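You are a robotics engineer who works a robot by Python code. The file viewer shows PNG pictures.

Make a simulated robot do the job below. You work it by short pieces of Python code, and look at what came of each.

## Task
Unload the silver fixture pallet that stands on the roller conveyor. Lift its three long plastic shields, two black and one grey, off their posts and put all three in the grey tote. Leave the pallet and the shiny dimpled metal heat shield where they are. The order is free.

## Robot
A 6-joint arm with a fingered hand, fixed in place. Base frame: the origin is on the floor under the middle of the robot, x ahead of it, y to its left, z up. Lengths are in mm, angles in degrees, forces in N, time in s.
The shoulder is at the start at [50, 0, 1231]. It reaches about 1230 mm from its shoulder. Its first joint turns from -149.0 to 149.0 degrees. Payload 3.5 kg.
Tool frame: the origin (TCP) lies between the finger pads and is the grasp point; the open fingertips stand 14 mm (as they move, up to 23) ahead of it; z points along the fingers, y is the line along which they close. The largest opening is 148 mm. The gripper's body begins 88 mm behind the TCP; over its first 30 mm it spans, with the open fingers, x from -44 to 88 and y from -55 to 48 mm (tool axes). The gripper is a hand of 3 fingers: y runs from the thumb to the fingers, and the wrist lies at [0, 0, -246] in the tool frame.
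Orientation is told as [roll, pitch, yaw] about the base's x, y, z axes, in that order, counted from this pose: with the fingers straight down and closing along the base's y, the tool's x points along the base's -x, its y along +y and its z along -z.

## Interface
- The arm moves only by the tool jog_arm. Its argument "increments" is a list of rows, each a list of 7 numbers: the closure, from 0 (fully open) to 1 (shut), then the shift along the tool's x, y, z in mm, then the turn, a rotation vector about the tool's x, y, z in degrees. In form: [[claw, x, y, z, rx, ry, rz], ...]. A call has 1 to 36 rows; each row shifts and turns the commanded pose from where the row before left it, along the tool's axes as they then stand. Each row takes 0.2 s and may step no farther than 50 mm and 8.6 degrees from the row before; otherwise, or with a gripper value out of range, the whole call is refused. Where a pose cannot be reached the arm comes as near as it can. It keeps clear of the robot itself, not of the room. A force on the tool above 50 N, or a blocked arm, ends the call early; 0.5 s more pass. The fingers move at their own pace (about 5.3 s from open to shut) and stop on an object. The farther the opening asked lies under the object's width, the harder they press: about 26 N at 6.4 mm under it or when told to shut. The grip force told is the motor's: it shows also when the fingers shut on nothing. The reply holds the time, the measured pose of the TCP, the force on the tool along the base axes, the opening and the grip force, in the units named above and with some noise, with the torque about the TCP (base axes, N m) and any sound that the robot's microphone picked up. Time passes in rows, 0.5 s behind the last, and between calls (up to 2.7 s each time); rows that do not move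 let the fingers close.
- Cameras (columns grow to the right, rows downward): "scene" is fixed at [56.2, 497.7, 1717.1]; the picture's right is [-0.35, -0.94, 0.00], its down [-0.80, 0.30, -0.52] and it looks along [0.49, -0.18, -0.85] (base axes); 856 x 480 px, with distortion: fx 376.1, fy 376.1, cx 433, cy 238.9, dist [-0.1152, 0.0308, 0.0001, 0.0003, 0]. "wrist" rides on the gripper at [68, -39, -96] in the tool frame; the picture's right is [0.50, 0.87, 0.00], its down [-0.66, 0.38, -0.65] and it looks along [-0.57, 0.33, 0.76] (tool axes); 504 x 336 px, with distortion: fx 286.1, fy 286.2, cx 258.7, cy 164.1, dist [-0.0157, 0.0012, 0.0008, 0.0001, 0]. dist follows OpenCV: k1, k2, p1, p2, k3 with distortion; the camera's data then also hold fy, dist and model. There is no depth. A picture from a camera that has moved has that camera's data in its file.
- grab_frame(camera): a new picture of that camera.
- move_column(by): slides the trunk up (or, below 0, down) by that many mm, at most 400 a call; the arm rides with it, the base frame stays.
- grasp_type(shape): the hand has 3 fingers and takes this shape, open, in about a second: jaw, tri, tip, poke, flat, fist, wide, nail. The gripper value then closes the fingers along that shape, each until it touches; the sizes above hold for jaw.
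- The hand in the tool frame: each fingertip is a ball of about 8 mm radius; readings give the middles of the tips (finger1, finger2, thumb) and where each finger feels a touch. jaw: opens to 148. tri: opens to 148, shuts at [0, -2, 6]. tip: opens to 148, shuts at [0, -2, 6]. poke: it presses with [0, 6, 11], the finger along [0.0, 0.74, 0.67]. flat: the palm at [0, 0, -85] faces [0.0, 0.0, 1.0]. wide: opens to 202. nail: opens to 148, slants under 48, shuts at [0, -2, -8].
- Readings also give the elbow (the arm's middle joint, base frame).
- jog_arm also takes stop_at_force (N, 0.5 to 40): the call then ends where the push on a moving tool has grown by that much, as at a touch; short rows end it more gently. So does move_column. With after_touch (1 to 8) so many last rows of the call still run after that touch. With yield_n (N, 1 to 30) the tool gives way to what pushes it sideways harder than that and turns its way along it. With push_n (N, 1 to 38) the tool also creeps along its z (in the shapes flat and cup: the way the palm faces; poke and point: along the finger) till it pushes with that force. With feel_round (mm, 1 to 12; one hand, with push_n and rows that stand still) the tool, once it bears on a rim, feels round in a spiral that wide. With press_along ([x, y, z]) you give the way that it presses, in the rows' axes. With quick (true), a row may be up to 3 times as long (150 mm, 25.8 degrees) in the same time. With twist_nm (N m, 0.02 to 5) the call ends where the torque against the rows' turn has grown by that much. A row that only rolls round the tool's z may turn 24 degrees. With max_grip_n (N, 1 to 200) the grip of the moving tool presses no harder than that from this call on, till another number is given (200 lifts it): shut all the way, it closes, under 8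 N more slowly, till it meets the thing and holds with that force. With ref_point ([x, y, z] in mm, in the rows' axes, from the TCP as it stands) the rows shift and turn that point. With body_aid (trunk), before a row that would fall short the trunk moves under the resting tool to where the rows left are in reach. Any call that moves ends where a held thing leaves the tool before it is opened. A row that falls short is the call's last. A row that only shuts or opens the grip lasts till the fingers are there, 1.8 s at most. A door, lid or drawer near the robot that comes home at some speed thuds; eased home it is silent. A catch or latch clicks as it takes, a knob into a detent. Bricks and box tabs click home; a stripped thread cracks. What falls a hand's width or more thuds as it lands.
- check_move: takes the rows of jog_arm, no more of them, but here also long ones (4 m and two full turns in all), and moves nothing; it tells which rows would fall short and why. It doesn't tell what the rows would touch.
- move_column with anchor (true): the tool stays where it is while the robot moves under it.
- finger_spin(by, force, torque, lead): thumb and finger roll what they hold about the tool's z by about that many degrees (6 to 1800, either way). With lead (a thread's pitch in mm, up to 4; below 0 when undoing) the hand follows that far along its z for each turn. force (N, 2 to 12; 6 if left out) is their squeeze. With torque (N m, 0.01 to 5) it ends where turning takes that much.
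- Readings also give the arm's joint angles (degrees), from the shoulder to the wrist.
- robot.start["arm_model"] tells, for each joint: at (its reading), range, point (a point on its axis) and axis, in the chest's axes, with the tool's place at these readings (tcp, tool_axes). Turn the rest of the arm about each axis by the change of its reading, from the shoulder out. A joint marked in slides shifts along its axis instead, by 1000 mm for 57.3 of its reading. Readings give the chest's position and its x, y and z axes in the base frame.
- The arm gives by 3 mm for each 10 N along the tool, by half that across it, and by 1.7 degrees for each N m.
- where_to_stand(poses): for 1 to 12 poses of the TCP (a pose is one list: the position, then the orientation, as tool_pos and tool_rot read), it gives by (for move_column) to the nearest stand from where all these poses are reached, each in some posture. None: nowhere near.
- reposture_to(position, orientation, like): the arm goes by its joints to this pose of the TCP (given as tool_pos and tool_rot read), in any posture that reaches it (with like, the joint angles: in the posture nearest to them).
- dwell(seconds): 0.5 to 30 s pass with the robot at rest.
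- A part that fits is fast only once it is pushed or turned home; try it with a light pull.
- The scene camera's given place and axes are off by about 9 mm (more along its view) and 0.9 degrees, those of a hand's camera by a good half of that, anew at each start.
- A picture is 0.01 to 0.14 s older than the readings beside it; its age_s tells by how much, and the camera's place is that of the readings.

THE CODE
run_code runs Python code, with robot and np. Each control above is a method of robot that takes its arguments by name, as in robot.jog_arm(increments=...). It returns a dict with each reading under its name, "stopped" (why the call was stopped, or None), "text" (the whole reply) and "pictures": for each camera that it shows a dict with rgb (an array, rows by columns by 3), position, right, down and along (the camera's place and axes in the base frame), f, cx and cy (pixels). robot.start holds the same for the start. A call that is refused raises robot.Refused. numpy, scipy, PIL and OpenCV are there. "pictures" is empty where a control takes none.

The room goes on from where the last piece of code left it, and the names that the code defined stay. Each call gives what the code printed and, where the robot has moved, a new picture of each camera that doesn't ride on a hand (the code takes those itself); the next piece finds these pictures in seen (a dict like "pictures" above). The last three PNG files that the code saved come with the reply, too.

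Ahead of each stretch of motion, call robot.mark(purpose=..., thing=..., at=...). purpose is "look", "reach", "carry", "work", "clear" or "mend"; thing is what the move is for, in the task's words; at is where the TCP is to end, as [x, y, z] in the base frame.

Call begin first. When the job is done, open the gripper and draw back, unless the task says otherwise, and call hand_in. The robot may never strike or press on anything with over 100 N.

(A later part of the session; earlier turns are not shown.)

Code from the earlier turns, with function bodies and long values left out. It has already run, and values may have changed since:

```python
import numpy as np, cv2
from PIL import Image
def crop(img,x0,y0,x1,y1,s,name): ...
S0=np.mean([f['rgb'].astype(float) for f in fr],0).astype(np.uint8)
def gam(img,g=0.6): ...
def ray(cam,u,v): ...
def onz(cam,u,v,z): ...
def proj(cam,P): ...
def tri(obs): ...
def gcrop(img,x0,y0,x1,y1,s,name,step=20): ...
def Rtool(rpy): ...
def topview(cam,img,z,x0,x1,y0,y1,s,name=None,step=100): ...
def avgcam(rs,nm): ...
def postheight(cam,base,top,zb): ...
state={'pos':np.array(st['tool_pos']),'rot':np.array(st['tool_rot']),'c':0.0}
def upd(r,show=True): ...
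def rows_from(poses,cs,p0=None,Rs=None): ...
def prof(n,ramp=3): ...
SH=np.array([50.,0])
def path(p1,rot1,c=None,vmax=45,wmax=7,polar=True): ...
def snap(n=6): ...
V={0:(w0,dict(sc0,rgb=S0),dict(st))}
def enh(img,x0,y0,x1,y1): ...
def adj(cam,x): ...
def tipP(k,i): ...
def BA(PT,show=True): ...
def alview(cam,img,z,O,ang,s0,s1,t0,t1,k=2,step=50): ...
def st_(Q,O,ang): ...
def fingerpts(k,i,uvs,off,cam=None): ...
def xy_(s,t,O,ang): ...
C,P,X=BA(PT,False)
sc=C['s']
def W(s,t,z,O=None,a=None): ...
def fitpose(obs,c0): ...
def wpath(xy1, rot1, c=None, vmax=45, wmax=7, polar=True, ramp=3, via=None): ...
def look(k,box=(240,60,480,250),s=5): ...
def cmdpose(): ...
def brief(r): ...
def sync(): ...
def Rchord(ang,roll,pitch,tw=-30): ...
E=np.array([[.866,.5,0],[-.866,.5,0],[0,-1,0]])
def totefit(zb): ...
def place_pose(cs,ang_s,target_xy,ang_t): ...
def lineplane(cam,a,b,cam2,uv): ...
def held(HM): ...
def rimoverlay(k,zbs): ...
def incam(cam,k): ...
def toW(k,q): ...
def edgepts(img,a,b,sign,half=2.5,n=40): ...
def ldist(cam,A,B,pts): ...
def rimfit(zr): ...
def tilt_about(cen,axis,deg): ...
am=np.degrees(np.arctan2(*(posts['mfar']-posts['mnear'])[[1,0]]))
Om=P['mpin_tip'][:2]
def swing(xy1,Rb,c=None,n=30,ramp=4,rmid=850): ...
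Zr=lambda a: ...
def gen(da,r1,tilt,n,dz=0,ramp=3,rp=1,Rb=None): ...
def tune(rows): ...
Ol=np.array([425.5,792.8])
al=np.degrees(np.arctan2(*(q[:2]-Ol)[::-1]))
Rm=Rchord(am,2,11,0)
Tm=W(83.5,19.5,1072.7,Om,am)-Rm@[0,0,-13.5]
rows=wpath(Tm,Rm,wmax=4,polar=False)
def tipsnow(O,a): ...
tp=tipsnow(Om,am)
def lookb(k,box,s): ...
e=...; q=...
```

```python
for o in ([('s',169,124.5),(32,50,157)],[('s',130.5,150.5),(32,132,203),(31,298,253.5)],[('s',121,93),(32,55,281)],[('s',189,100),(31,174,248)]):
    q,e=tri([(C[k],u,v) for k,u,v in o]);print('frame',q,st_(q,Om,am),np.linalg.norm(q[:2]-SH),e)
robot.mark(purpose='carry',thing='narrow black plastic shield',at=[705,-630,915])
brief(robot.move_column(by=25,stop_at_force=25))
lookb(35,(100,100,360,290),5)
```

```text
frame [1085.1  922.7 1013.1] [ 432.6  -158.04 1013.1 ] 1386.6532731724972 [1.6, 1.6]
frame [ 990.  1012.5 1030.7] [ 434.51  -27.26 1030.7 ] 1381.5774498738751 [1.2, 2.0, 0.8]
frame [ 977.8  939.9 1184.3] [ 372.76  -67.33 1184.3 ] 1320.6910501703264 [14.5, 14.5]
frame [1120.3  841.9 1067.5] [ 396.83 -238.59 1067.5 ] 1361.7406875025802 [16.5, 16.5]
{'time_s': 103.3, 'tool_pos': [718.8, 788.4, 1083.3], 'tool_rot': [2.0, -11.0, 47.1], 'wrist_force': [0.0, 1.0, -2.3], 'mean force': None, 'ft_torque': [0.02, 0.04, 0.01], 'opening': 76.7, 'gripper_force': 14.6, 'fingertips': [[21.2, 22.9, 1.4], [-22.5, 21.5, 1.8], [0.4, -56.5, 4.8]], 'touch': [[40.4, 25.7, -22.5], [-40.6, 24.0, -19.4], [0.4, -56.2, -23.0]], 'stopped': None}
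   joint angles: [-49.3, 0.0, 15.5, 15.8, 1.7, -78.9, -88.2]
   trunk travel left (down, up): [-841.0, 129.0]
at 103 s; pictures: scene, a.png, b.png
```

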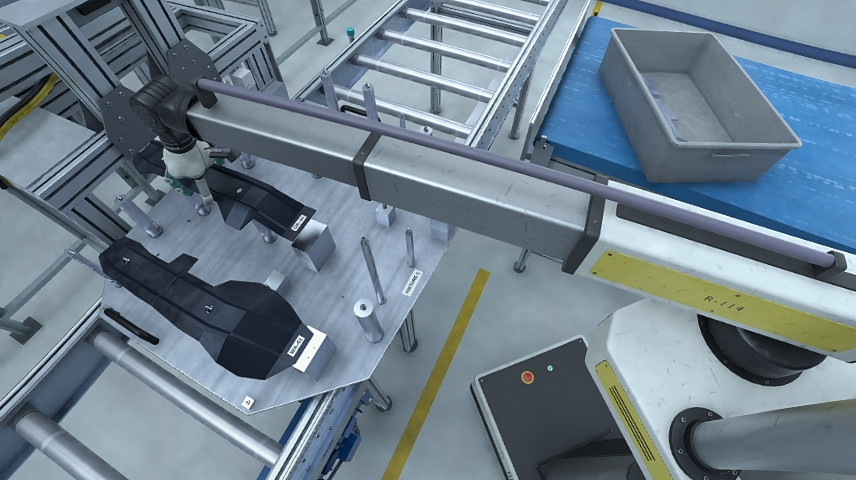

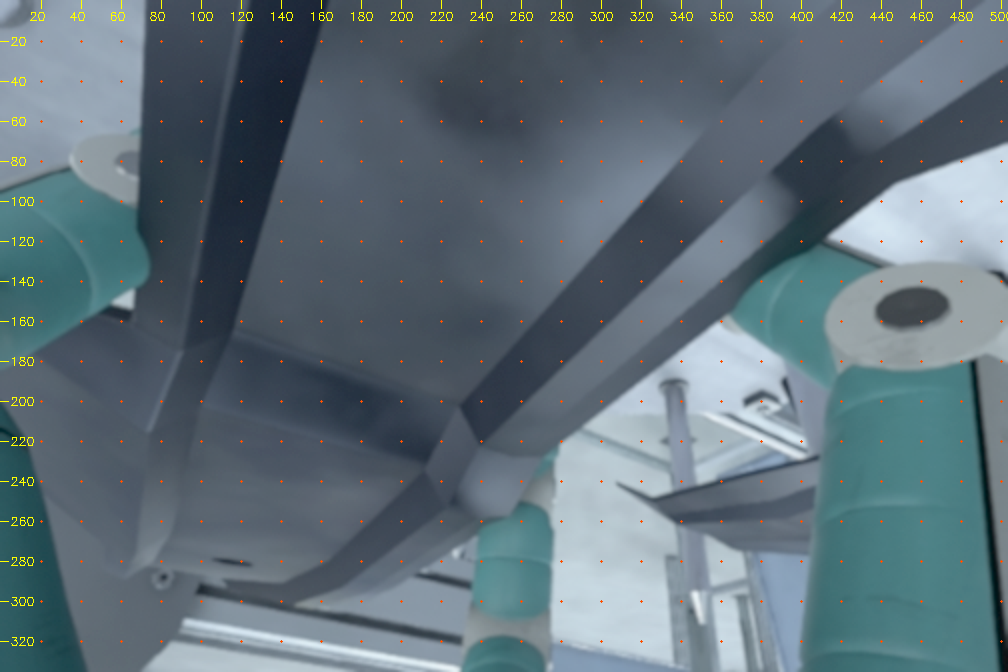

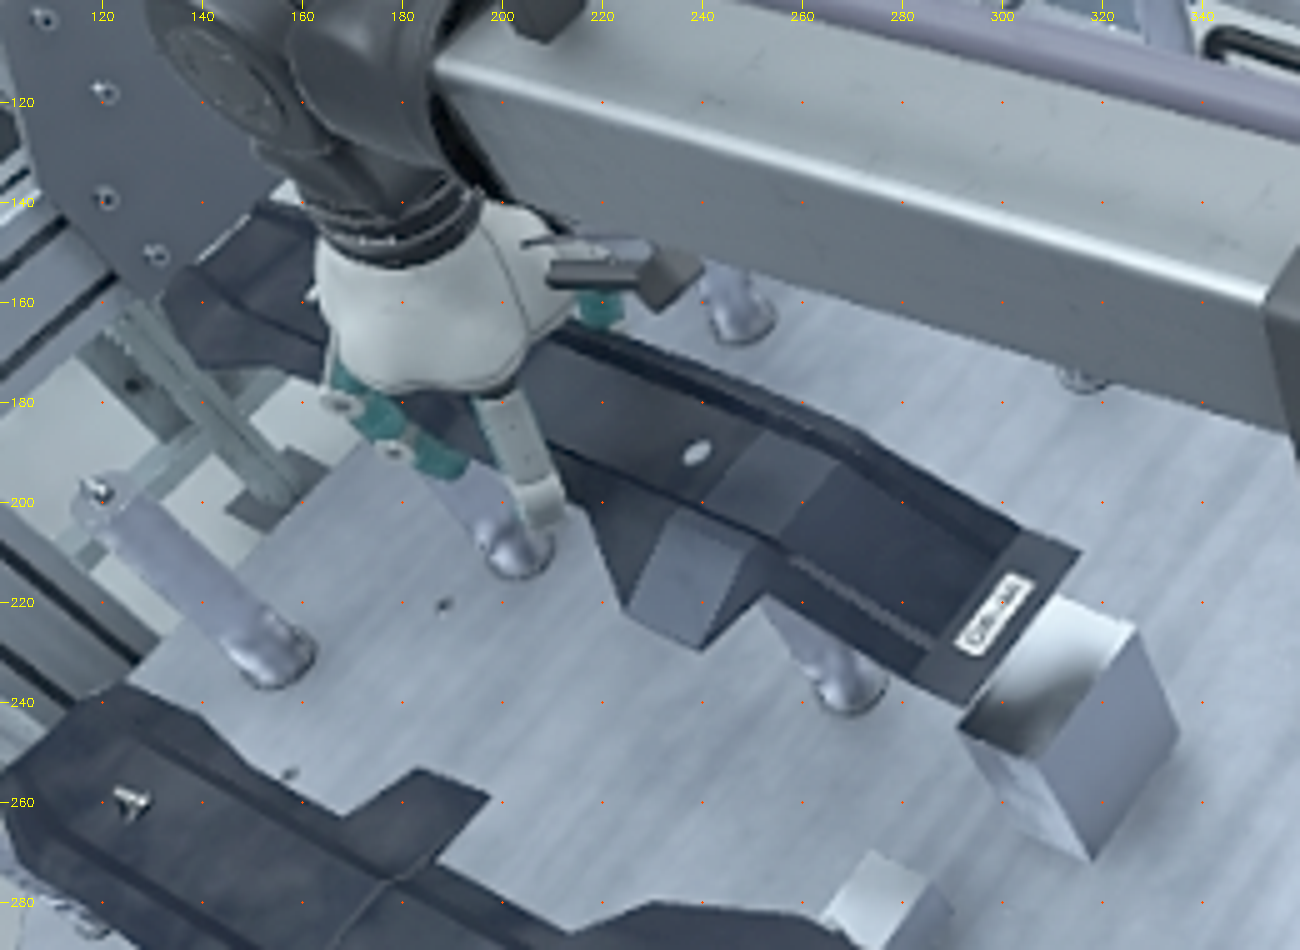

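```python
brief(robot.move_column(by=124))
lookb(36,(60,60,340,270),5)
```

```text
{'time_s': 105.3, 'tool_pos': [718.2, 788.6, 1200.3], 'tool_rot': [2.3, -11.5, 47.1], 'wrist_force': [-0.5, 0.1, 0.2], 'mean force': None, 'ft_torque': [-0.02, 0.0, 0.01], 'opening': 73.0, 'gripper_force': 0.0, 'fingertips': [[38.1, 21.8, 5.8], [-37.9, 21.2, 6.6], [0.2, -45.0, 5.9]], 'touch': None, 'stopped': 'the held thing left the tool; the commanded pose is now the measured one'}
   joint angles: [-49.3, 0.0, 15.4, 15.7, 1.8, -78.4, -88.2]
   trunk travel left (down, up): [-956.0, 14.0]
   heard: thud
   stopped: the held thing left the tool; the commanded pose is now the measured one
at 106 s; pictures: scene, a.png, b.png
```

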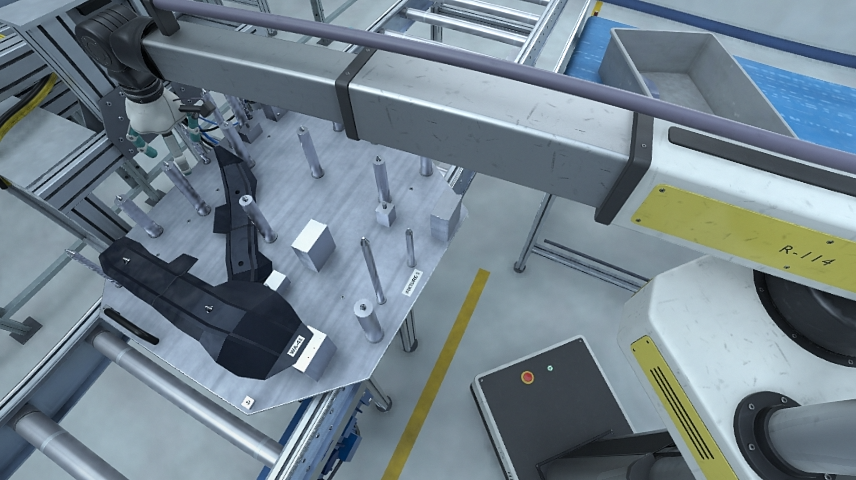

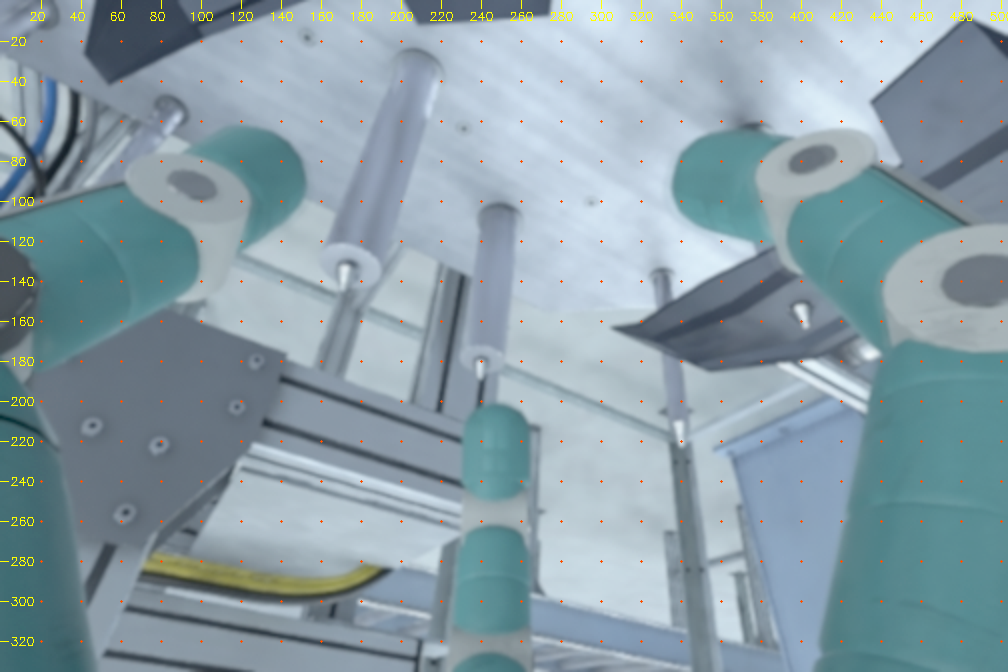

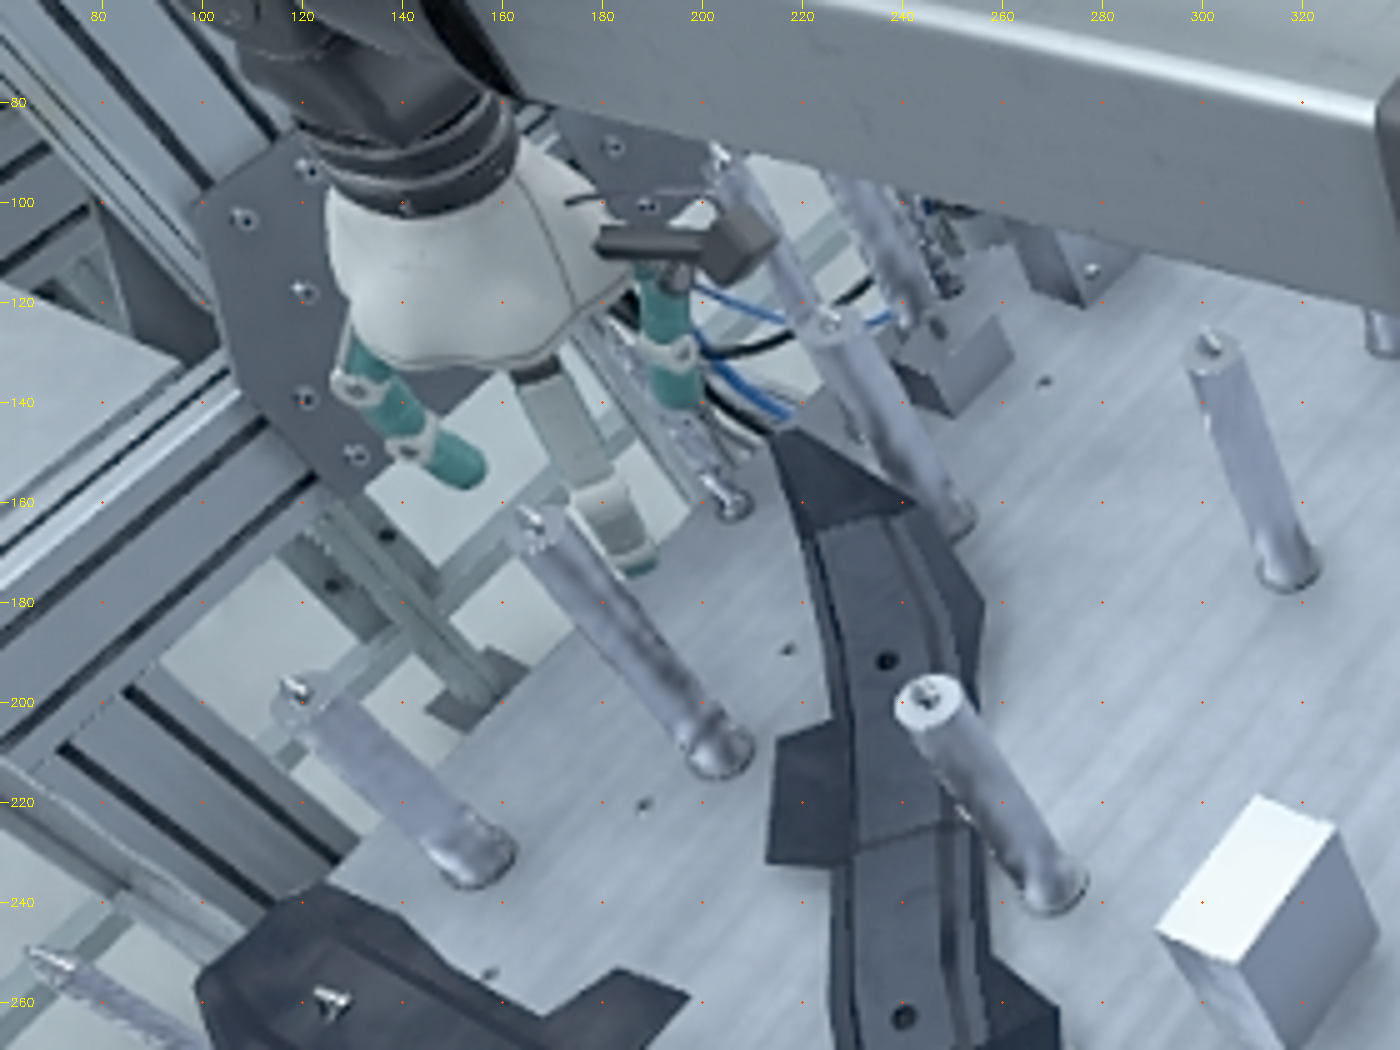

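```python
S36=V[36][1]['rgb']
gcrop(gam(S36,.5),170,125,340,345,6,'a.png',10)
df=np.abs(S36.astype(float)-S0).mean(2)
Image.fromarray(np.clip(df[200:430,50:480]*5,0,255).astype(np.uint8)).resize((1290,690)).save('b.png')
topview(sc,gam(S36,.5),910,350,1100,550,1150,0.75,'c.png',50);
```

```text
at 106 s; pictures: a.png, b.png, c.png
```

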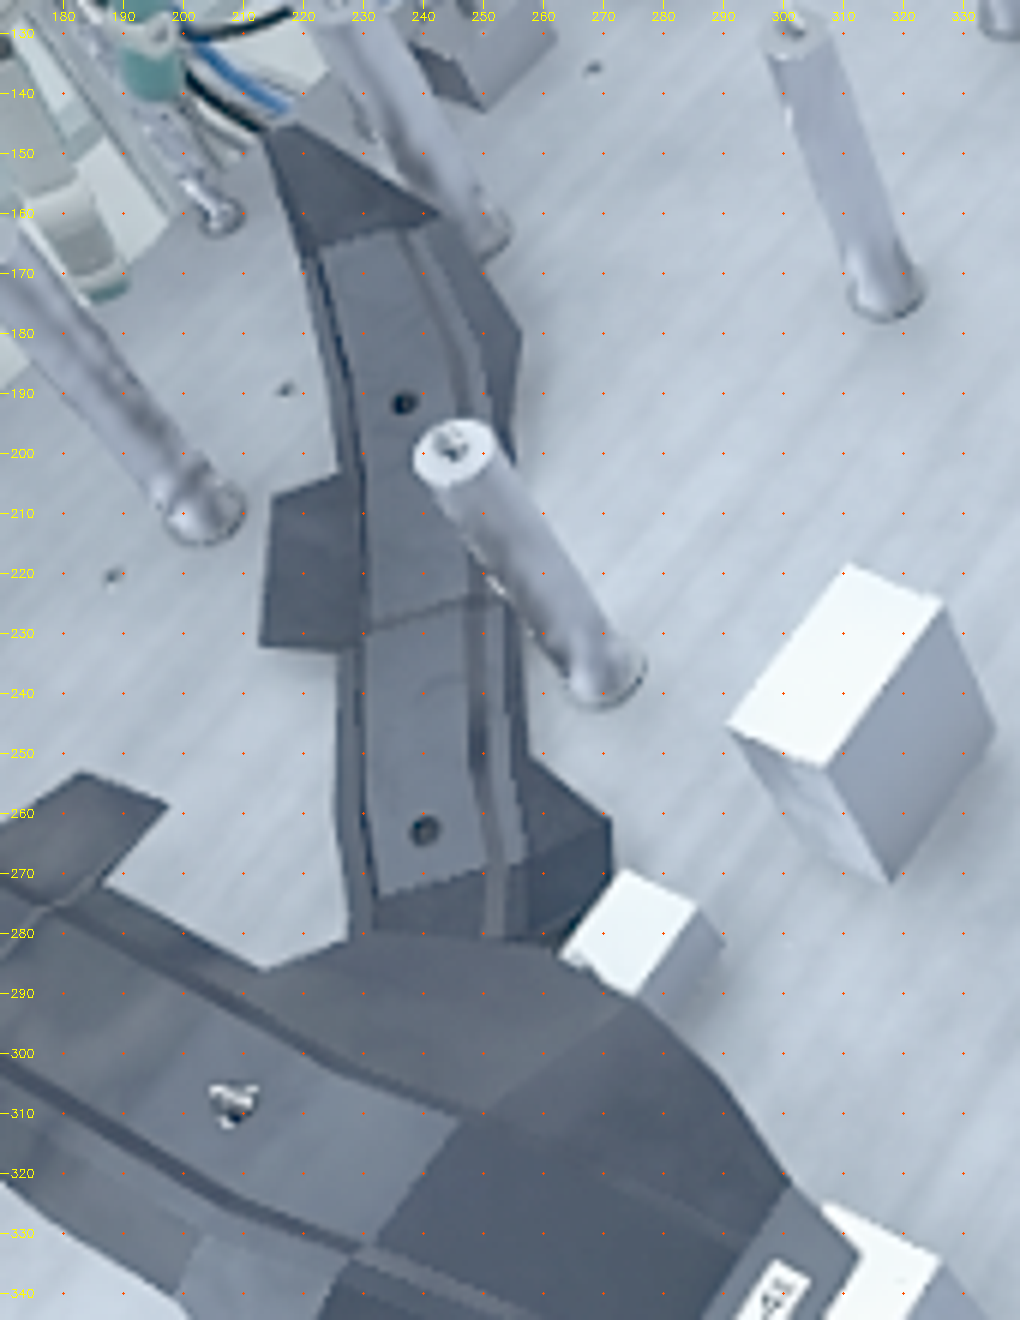

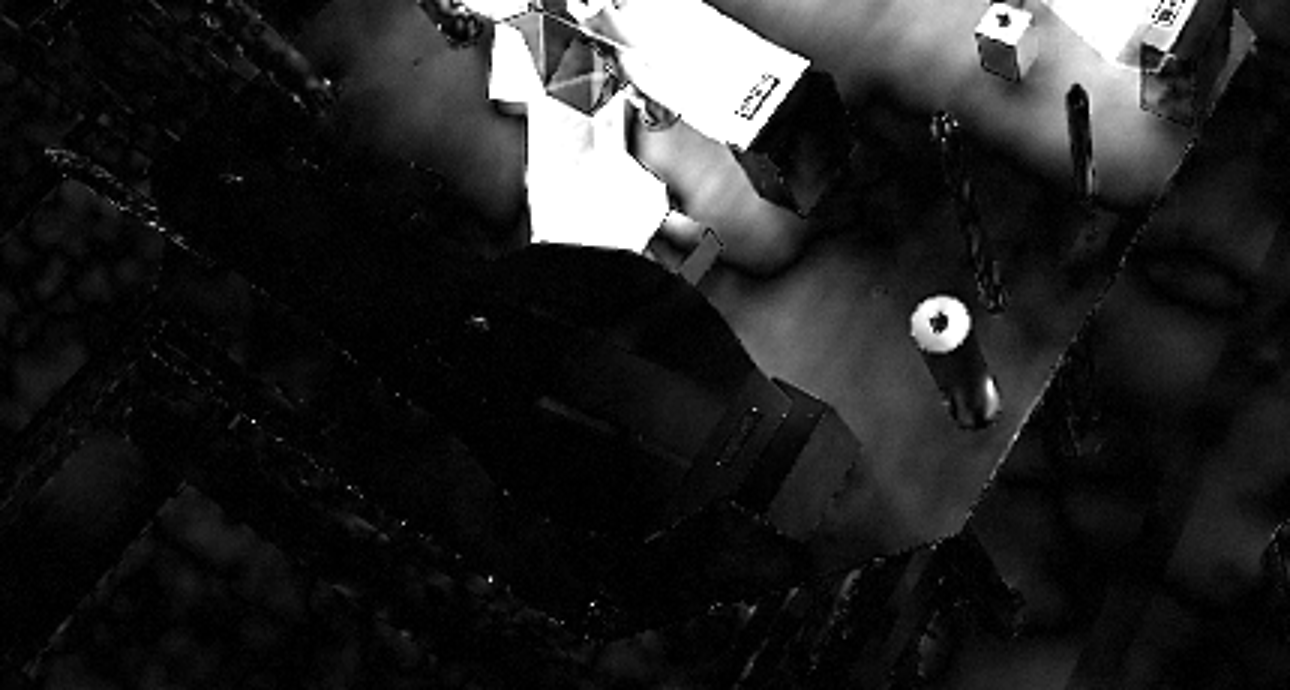

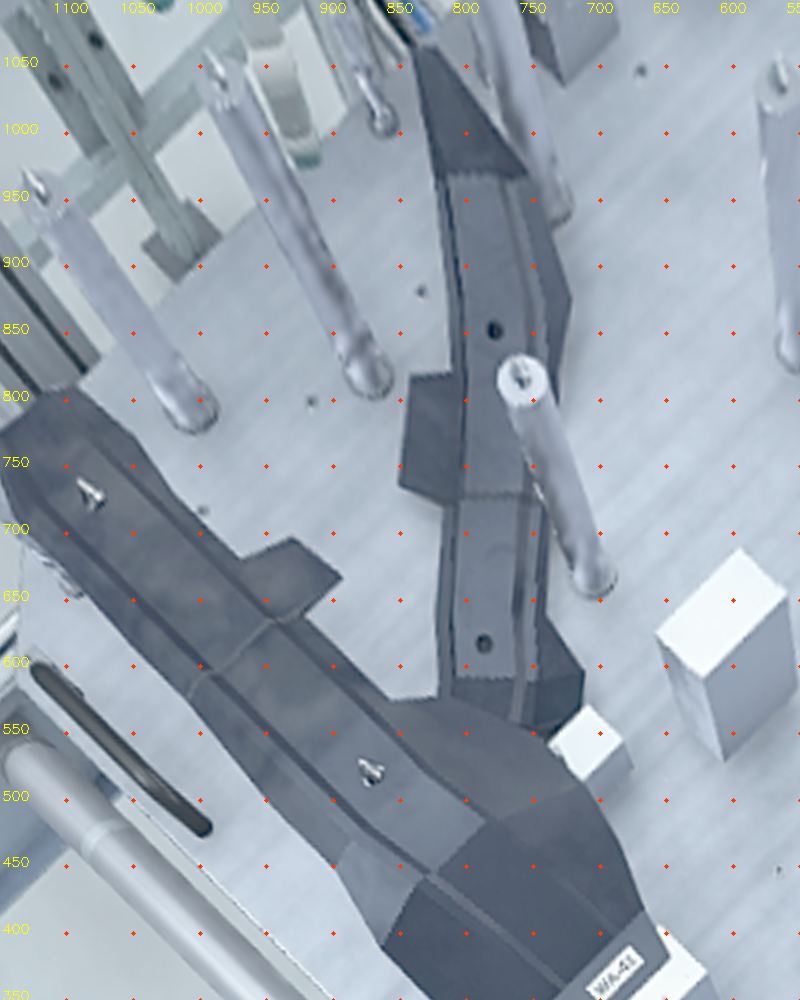

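```python
for nm,o in dict(tabfar=[('s',182.5,253.3),(36,435,51)],tabnear=[('s',197.7,258.7),(36,484,11)],fpin=[('s',122,256.5),(32,422.5,212),(36,402,163.5)],tipR=[(32,316,200.5),(33,309,261.5),(36,305,163)],wing=[('s',230.5,279.7),(3,455,273)],wing2=[('s',260.5,282.5),(3,464,237)],tab3=[('s',197.7,258.7),(3,391,298)]).items():
    q,e=tri([(C[k],u,v) for k,u,v in o]);print('WA',nm,st_(q,Ol,al),e); P['l_'+nm]=q
print(st_(sc['position'],Ol,al))
Image.fromarray(np.vstack([alview(sc,gam(S0,.45),z,Ol,al,-230,400,-110,110,2,25) for z in (1060,1078)])).save('a.png')
print([st_(onz(sc,*uv,1001),Ol,al) for uv in[(313,334),(295,363.5),(264.5,379),(301.5,321.5)]], postheight(sc,(336.7,348),(326.3,334.3),900))
```

```text
WA tabfar [ 162.93  -70.42 1043.9 ] [0.9, 0.9]
WA tabnear [ 122.79  -74.49 1045.8 ] [1.2, 1.2]
WA fpin [ 254.21   -0.07 1070.8 ] [0.8, 0.4, 0.8]
WA tipR [ 372.37  -35.13 1012.1 ] [1.4, 0.3, 1.1]
WA wing [  20.58  -69.24 1049.4 ] [0.3, 0.3]
WA wing2 [ -24.09  -96.24 1028.8 ] [1.0, 1.0]
WA tab3 [ 122.86  -75.41 1043.3 ] [0.7, 0.7]
[-470.13   39.09 1709.26]
[array([-171.35,  -59.96, 1001.  ]), array([-172.74,    3.3 , 1001.  ]), array([-137.83,   53.47, 1001.  ]), array([-136.25,  -70.79, 1001.  ])] (array([338.11, 606.36, 900.  ]), array([338.37, 605.74, 996.73]))
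at 106 s; pictures: a.png
```

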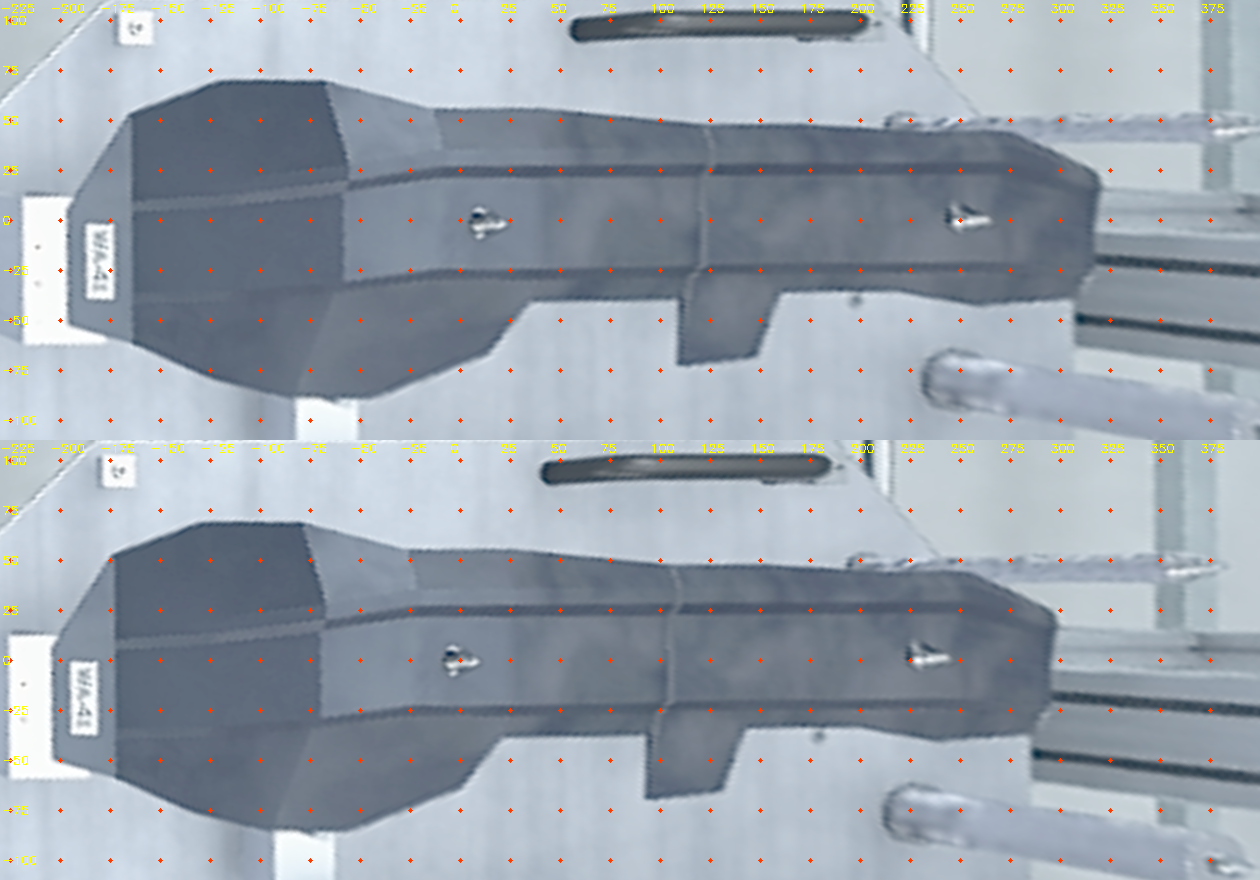

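```python
cc=np.array([24,-14,-14.])
Rl=Rchord(al,5,20); Tl=W(87,5.5,1065,Ol,al)-Rl@cc; print(Tl)
robot.mark(purpose='reach',thing='wide black plastic shield',at=[float(v) for v in Tl])
sync(); rows=tune(wpath(Tl,Rl,c=0.386,vmax=36,wmax=6))
brief(robot.jog_arm(increments=rows)); state['c']=0.386
V[37]=snap(); C[37]=adj(V[37][0],X[6:12])
print(tipsnow(Ol,al))
if np.linalg.norm(state['pos'][:2]-Tl[:2])<6:
    brief(robot.move_column(by=float(Tl[2]+58-state['pos'][2])))
lookb(38,(60,160,340,400),4)
gcrop(gam(V[38][0]['rgb'],.55),0,0,504,336,3,'a.png',20)
gcrop(gam(V[37][0]['rgb'],.55),0,0,504,336,2,'c.png',20)
print(tipsnow(Ol,al))
```

```text
[ 505.2   879.88 1061.37]
...........
...########
..#########
.##########
##########.
#########..
#########..
#######....
######..... -0.7658122824266229 0.0
{'time_s': 108.1, 'tool_pos': [505.7, 880.1, 1211.4], 'tool_rot': [14.5, -14.5, 12.0], 'wrist_force': [-0.1, 0.3, -0.2], 'mean force': None, 'ft_torque': [-0.06, 0.02, 0.0], 'opening': 123.7, 'gripper_force': 0.0, 'fingertips': [[60.0, 34.4, 6.5], [-59.6, 35.1, 5.4], [-0.3, -69.3, 5.9]], 'touch': None, 'stopped': None}
   joint angles: [-63.1, 0.0, 13.2, 13.5, -1.8, -69.8, -40.5]
   trunk travel left (down, up): [-956.0, 14.0]
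[[87.9, 66.8, 1198.6], [185.3, 4.8, 1229.8], [88.1, -52.8, 1189.1]]
{'time_s': 109.7, 'tool_pos': [505.8, 879.4, 1119.1], 'tool_rot': [14.5, -14.5, 12.0], 'wrist_force': [-0.4, 0.4, 0.4], 'mean force': None, 'ft_torque': [-0.01, 0.02, 0.0], 'opening': 123.9, 'gripper_force': 0.0, 'fingertips': [[60.0, 34.4, 6.5], [-59.6, 35.1, 5.4], [-0.3, -69.3, 5.9]], 'touch': None, 'stopped': None}
   joint angles: [-63.1, 0.0, 13.2, 13.5, -1.8, -69.7, -40.5]
   trunk travel left (down, up): [-864.0, 106.0]
[[87.4, 66.2, 1106.3], [184.9, 4.3, 1137.5], [87.7, -53.3, 1096.8]]
at 110 s; pictures: scene, b.png, a.png, c.png
```

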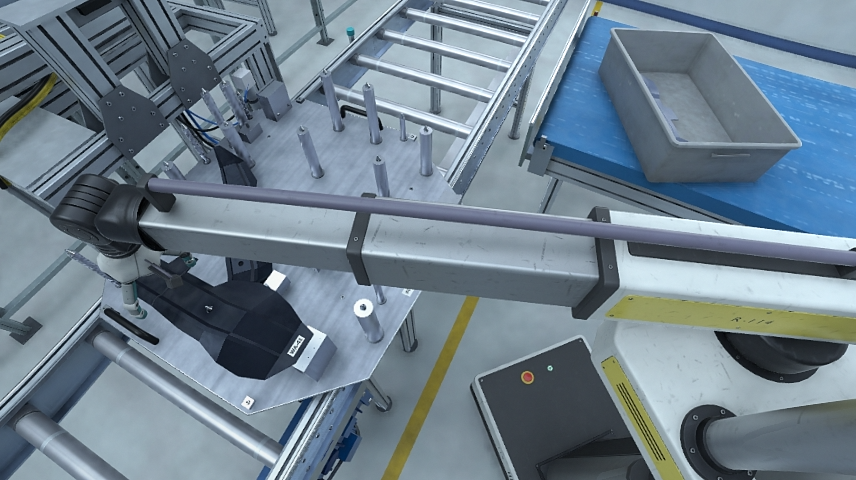

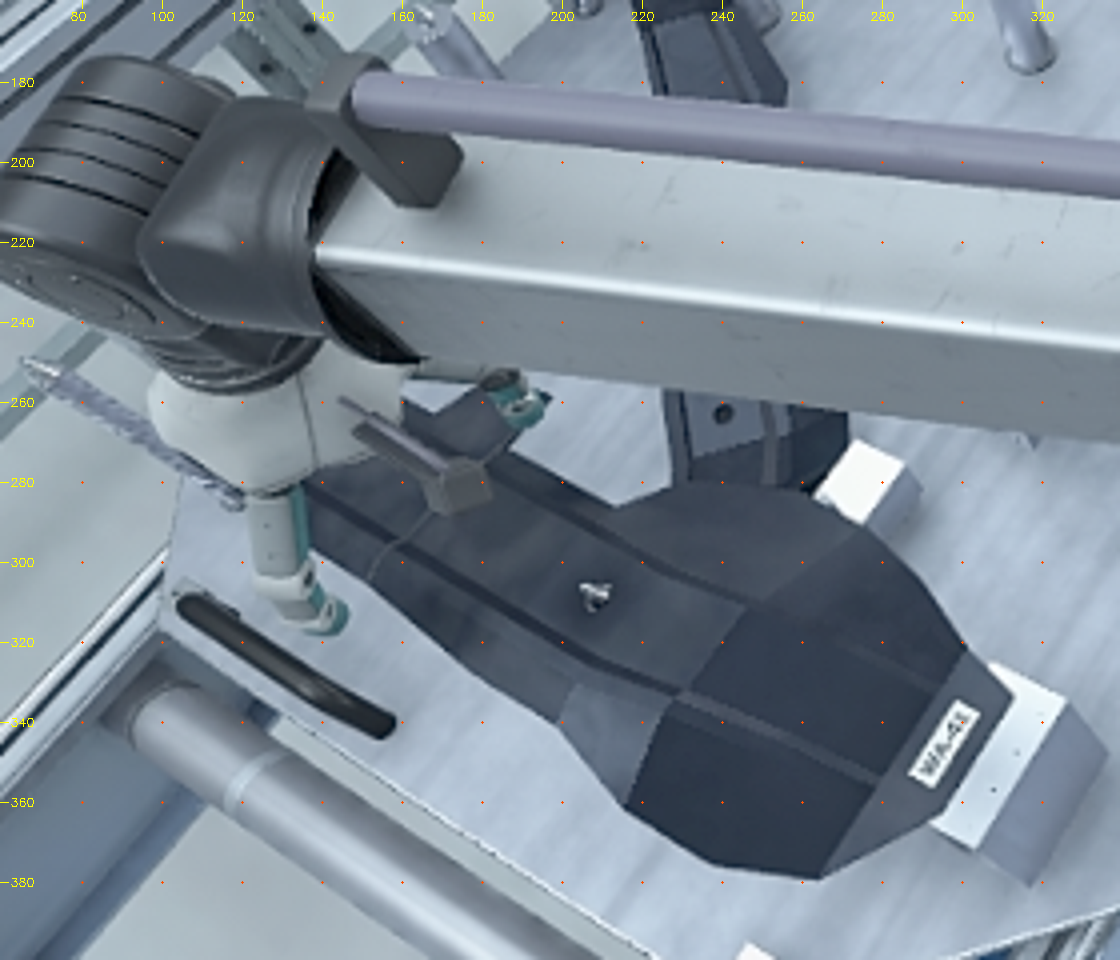

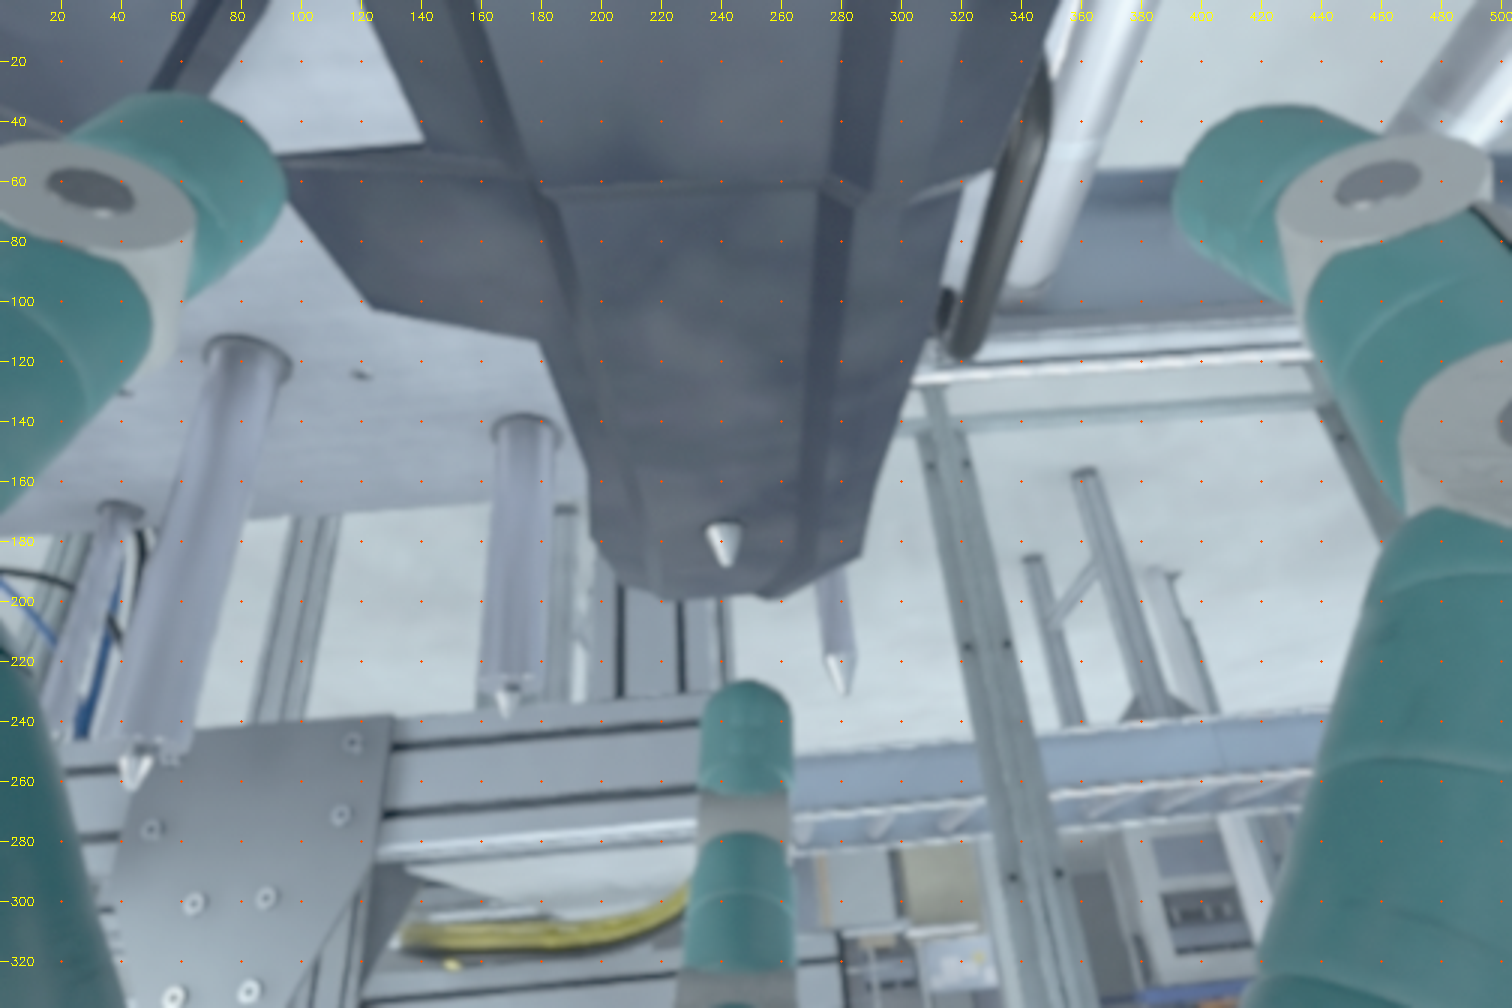

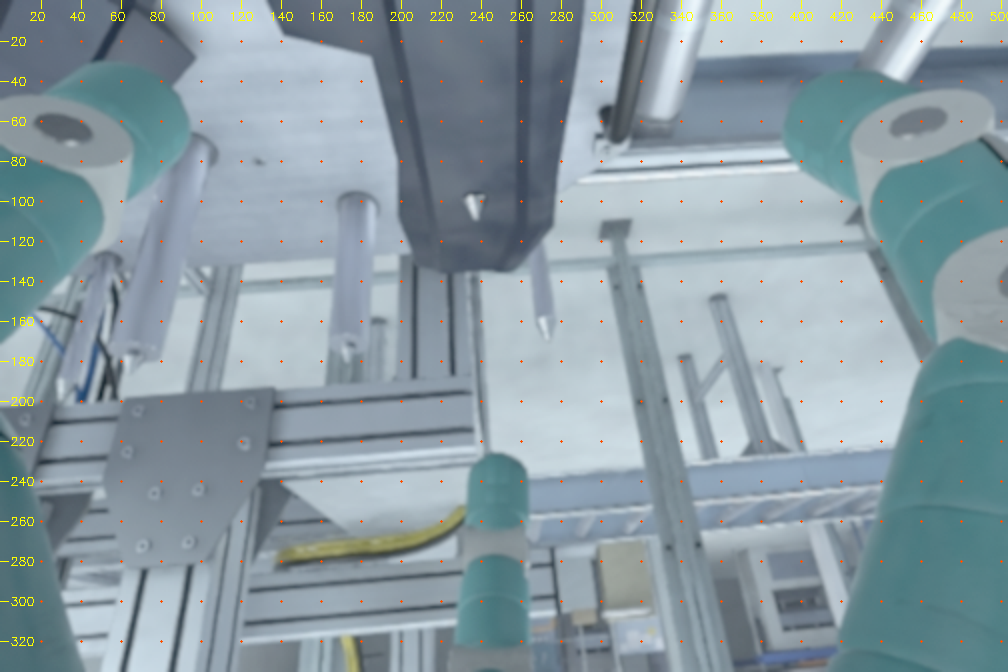

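```python
for nm,o in dict(fpin=[('s',122,256.5),(32,422.5,212),(37,239,109),(38,242,188)],tabfar=[('s',182.5,253.3),(36,435,51),(37,141,17),(38,123,102.5)],tabrootfar=[('s',168,263),(37,186,28),(38,179.5,113.5)],tabrootnear=[('s',186,272),(38,141,47)],lstep=[('s',151.5,304.3),(38,330,56)],lbend=[('s',103.5,271.5),(37,276.5,112),(38,286.5,185)]).items():
    q,e=tri([(C[k],u,v) for k,u,v in o]);print('WA',nm,st_(q,Ol,al),e); P['l_'+nm]=q
print('redge',st_(lineplane(sc,(186,272),(213.5,286.3),C[38],(122,0)),Ol,al))
print('ledge',st_(lineplane(sc,(151.5,304.3),(177,327.5),C[38],(351,0)),Ol,al))
print('ledge',st_(lineplane(sc,(151.5,304.3),(177,327.5),C[38],(330,56)),Ol,al))
print('ledge far',st_(lineplane(sc,(151.5,304.3),(104,272),C[38],(308,115)),Ol,al))
print('band R upper',st_(lineplane(sc,(180,278),(220,302),C[38],(159,0)),Ol,al))
print('band R lower',st_(lineplane(sc,(175,275.5),(130,249),C[38],(195,115)),Ol,al))
print('band L upper',st_(lineplane(sc,(161,295),(205,322),C[38],(281,0)),Ol,al))
print('band L lower',st_(lineplane(sc,(158,293),(115,267),C[38],(269,115)),Ol,al))
print('far hole',st_(onz(C[38],241,177,1056),Ol,al),st_(C[38]['position'],Ol,al))
print('band R lower V36',st_(lineplane(sc,(175,275.5),(130,249),C[36],(490,82)),Ol,al))
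```

```text
WA fpin [ 255.13    0.28 1069.9 ] [0.9, 0.3, 0.0, 0.8]
WA tabfar [ 162.23  -71.84 1045.5 ] [2.1, 0.5, 1.9, 0.3]
WA tabrootfar [ 172.77  -38.12 1048.  ] [0.7, 1.1, 0.7]
WA tabrootnear [ 105.95  -38.17 1064.6 ] [0.5, 0.5]
WA lstep [ 105.22   45.76 1079.1 ] [0.1, 0.1]
WA lbend [ 276.43   43.34 1059.4 ] [0.4, 0.5, 0.8]
redge [  85.28  -38.75 1063.63]
ledge [  81.64   49.02 1076.81]
ledge [ 105.34   45.84 1078.8 ]
ledge far [ 155.53   45.13 1070.55]
band R upper [  78.52  -20.99 1076.85]
band R lower [ 143.67  -20.56 1075.2 ]
band L upper [  82.03   23.   1074.33]
band L lower [ 166.85   22.87 1059.43]
far hole [ 258.68    0.03 1056.  ] [  20.19    5.86 1179.69]
band R lower V36 [ 150.16  -22.03 1059.74]
at 110 s; pictures: none, as the robot has not moved
```

```python
cc=np.array([24,-14,-17.])
Rl=Rchord(al,10,19); Tl=W(86,4.8,1069.2,Ol,al)-Rl@cc
print([st_(Tl+Rl@(e*70+[0,0,6]),Ol,al).round(1).tolist() for e in E])
robot.mark(purpose='reach',thing='wide black plastic shield',at=[float(v) for v in Tl])
sync(); rows=wpath(Tl,Rl,wmax=3,polar=False); print(robot.check_move(increments=rows)['text'])
brief(robot.jog_arm(increments=rows))
tp=tipsnow(Ol,al); print(tp)
if tp[0][1]>58 and tp[2][1]<-47.5:
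    brief(robot.move_column(by=float(Tl[2]-state['pos'][2]),stop_at_force=5))
print(tipsnow(Ol,al))
lookb(39,(60,160,340,400),4)
```

```text
[[86.7, 68.8, 1056.0], [185.9, 3.2, 1079.2], [86.7, -50.6, 1035.0]]
every row is in reach
fingertips at the last pose, as now bent (base frame): [[440.0, 902.0, 1114.0], [555.0, 926.0, 1137.0], [523.0, 818.0, 1093.0]]
{'time_s': 110.4, 'tool_pos': [504.4, 880.0, 1120.2], 'tool_rot': [18.5, -11.2, 11.1], 'wrist_force': [0.2, -0.8, 0.1], 'mean force': None, 'ft_torque': [-0.01, -0.03, -0.01], 'opening': 123.9, 'gripper_force': 0.1, 'fingertips': [[60.0, 34.4, 6.5], [-59.6, 35.1, 5.4], [-0.3, -69.3, 5.9]], 'touch': None, 'stopped': None}
   joint angles: [-61.8, 0.0, 13.1, 13.4, 3.6, -68.8, -41.7]
   trunk travel left (down, up): [-864.0, 106.0]
[[86.8, 68.5, 1113.2], [184.5, 4.1, 1137.7], [86.8, -49.7, 1093.2]]
{'time_s': 114.5, 'tool_pos': [505.2, 880.8, 1063.0], 'tool_rot': [18.5, -11.3, 11.2], 'wrist_force': [0.5, 0.8, -0.9], 'mean force': None, 'ft_torque': [0.01, -0.02, 0.02], 'opening': 123.9, 'gripper_force': 0.0, 'fingertips': [[60.0, 34.4, 6.5], [-59.6, 35.1, 5.4], [-0.3, -69.3, 5.9]], 'touch': None, 'stopped': None}
   joint angles: [-61.8, 0.0, 13.1, 13.4, 3.6, -68.7, -41.7]
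   trunk travel left (down, up): [-807.0, 163.0]
[[87.8, 68.5, 1055.9], [185.6, 4.2, 1080.6], [88.1, -49.8, 1036.0]]
at 115 s; pictures: scene, a.png, b.png
```

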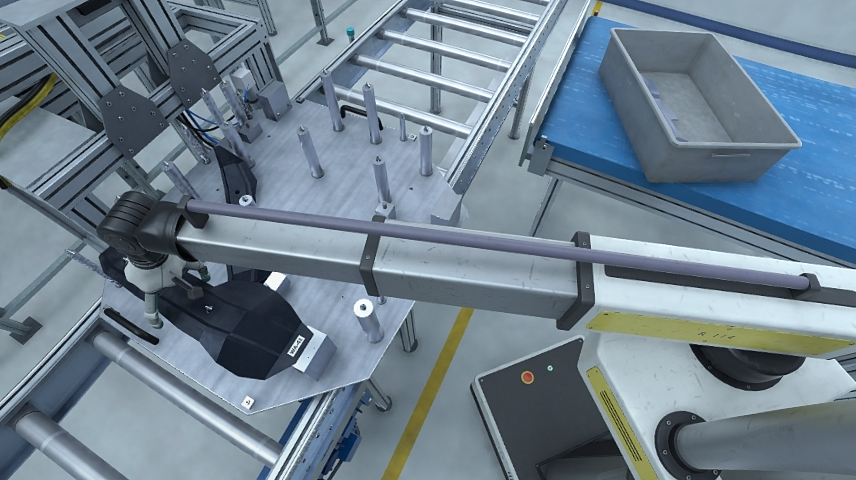

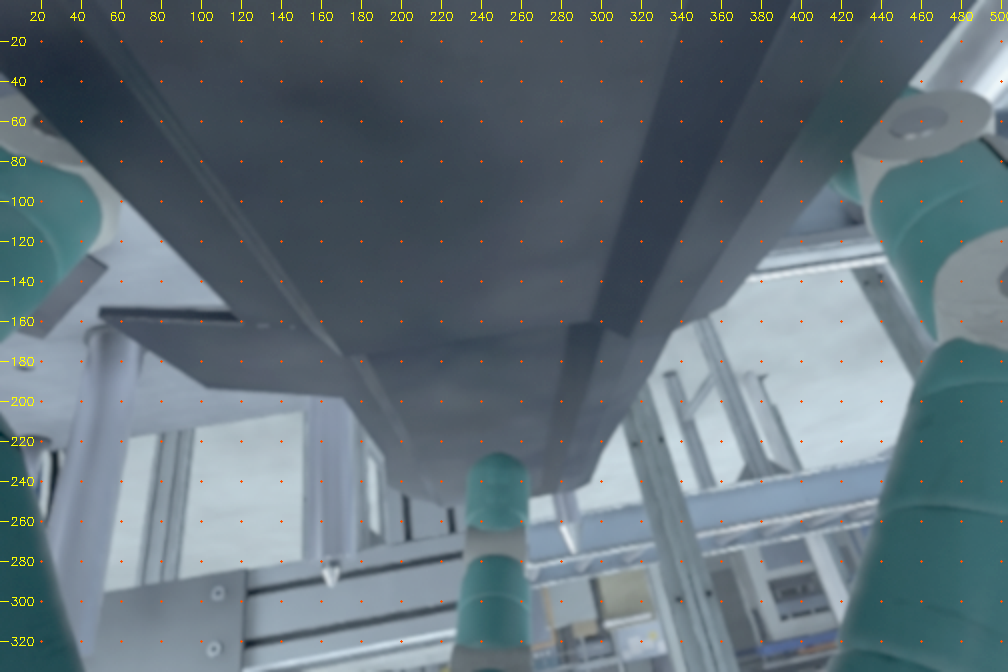

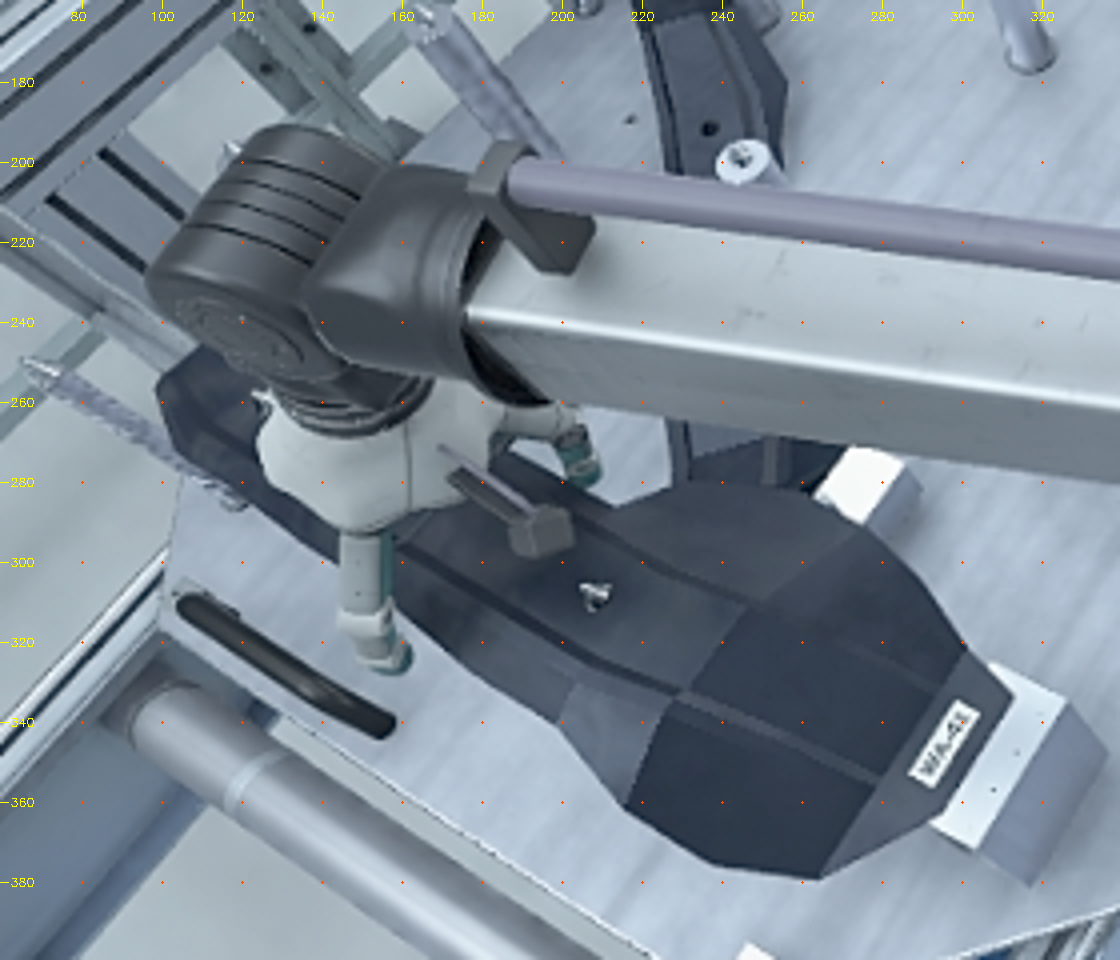

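```python
state['c']=0.69
r=brief(robot.jog_arm(increments=[[0.69,0,0,0,0,0,0]]*4,max_grip_n=17))
print(tipsnow(Ol,al))
tc=r.get('touch')
if tc and tc[0] and tc[2] and tc[0][2]<-10 and tc[2][2]<-10:
    robot.mark(purpose='carry',thing='wide black plastic shield',at=[710,-735,935])
    brief(robot.move_column(by=12,stop_at_force=25))
    print(tipsnow(Ol,al))
lookb(40,(60,160,340,400),4)
```

```text
{'time_s': 116.8, 'tool_pos': [505.3, 879.3, 1065.3], 'tool_rot': [19.5, -12.4, 11.0], 'wrist_force': [0.9, 0.5, 2.8], 'mean force': [-0.03, 0.18, 0.78], 'ft_torque': [0.64, -0.59, -0.02], 'opening': 77.2, 'gripper_force': 17.3, 'fingertips': [[37.7, 23.5, 3.1], [-34.1, 21.0, 3.7], [0.1, -49.7, 5.7]], 'touch': [[48.0, 25.8, -16.8], [-36.6, 16.8, 14.8], [2.0, -52.2, -23.5]], 'stopped': None}
   joint angles: [-61.9, 0.0, 12.9, 13.2, 3.3, -67.2, -41.8]
   trunk travel left (down, up): [-807.0, 163.0]
[[98.9, 45.7, 1062.0], [156.3, 4.9, 1076.1], [96.5, -34.5, 1043.8]]
{'time_s': 118.4, 'tool_pos': [504.0, 882.3, 1078.9], 'tool_rot': [19.8, -12.6, 11.2], 'wrist_force': [-0.3, 2.9, 3.2], 'mean force': None, 'ft_torque': [0.78, -0.6, 0.25], 'opening': 65.1, 'gripper_force': 12.8, 'fingertips': [[33.9, 17.4, 3.9], [-29.1, 18.8, 2.7], [-0.3, -39.8, 3.9]], 'touch': [[45.1, 21.2, -16.2], [-30.6, 14.6, 11.4], [1.1, -54.3, -41.9]], 'stopped': None}
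   joint angles: [-61.9, 0.0, 12.9, 13.2, 3.5, -67.0, -42.3]
   trunk travel left (down, up): [-819.0, 151.0]
[[100.5, 41.8, 1073.7], [152.0, 8.8, 1089.0], [102.2, -23.9, 1062.2]]
at 118 s; pictures: scene, a.png, b.png
```

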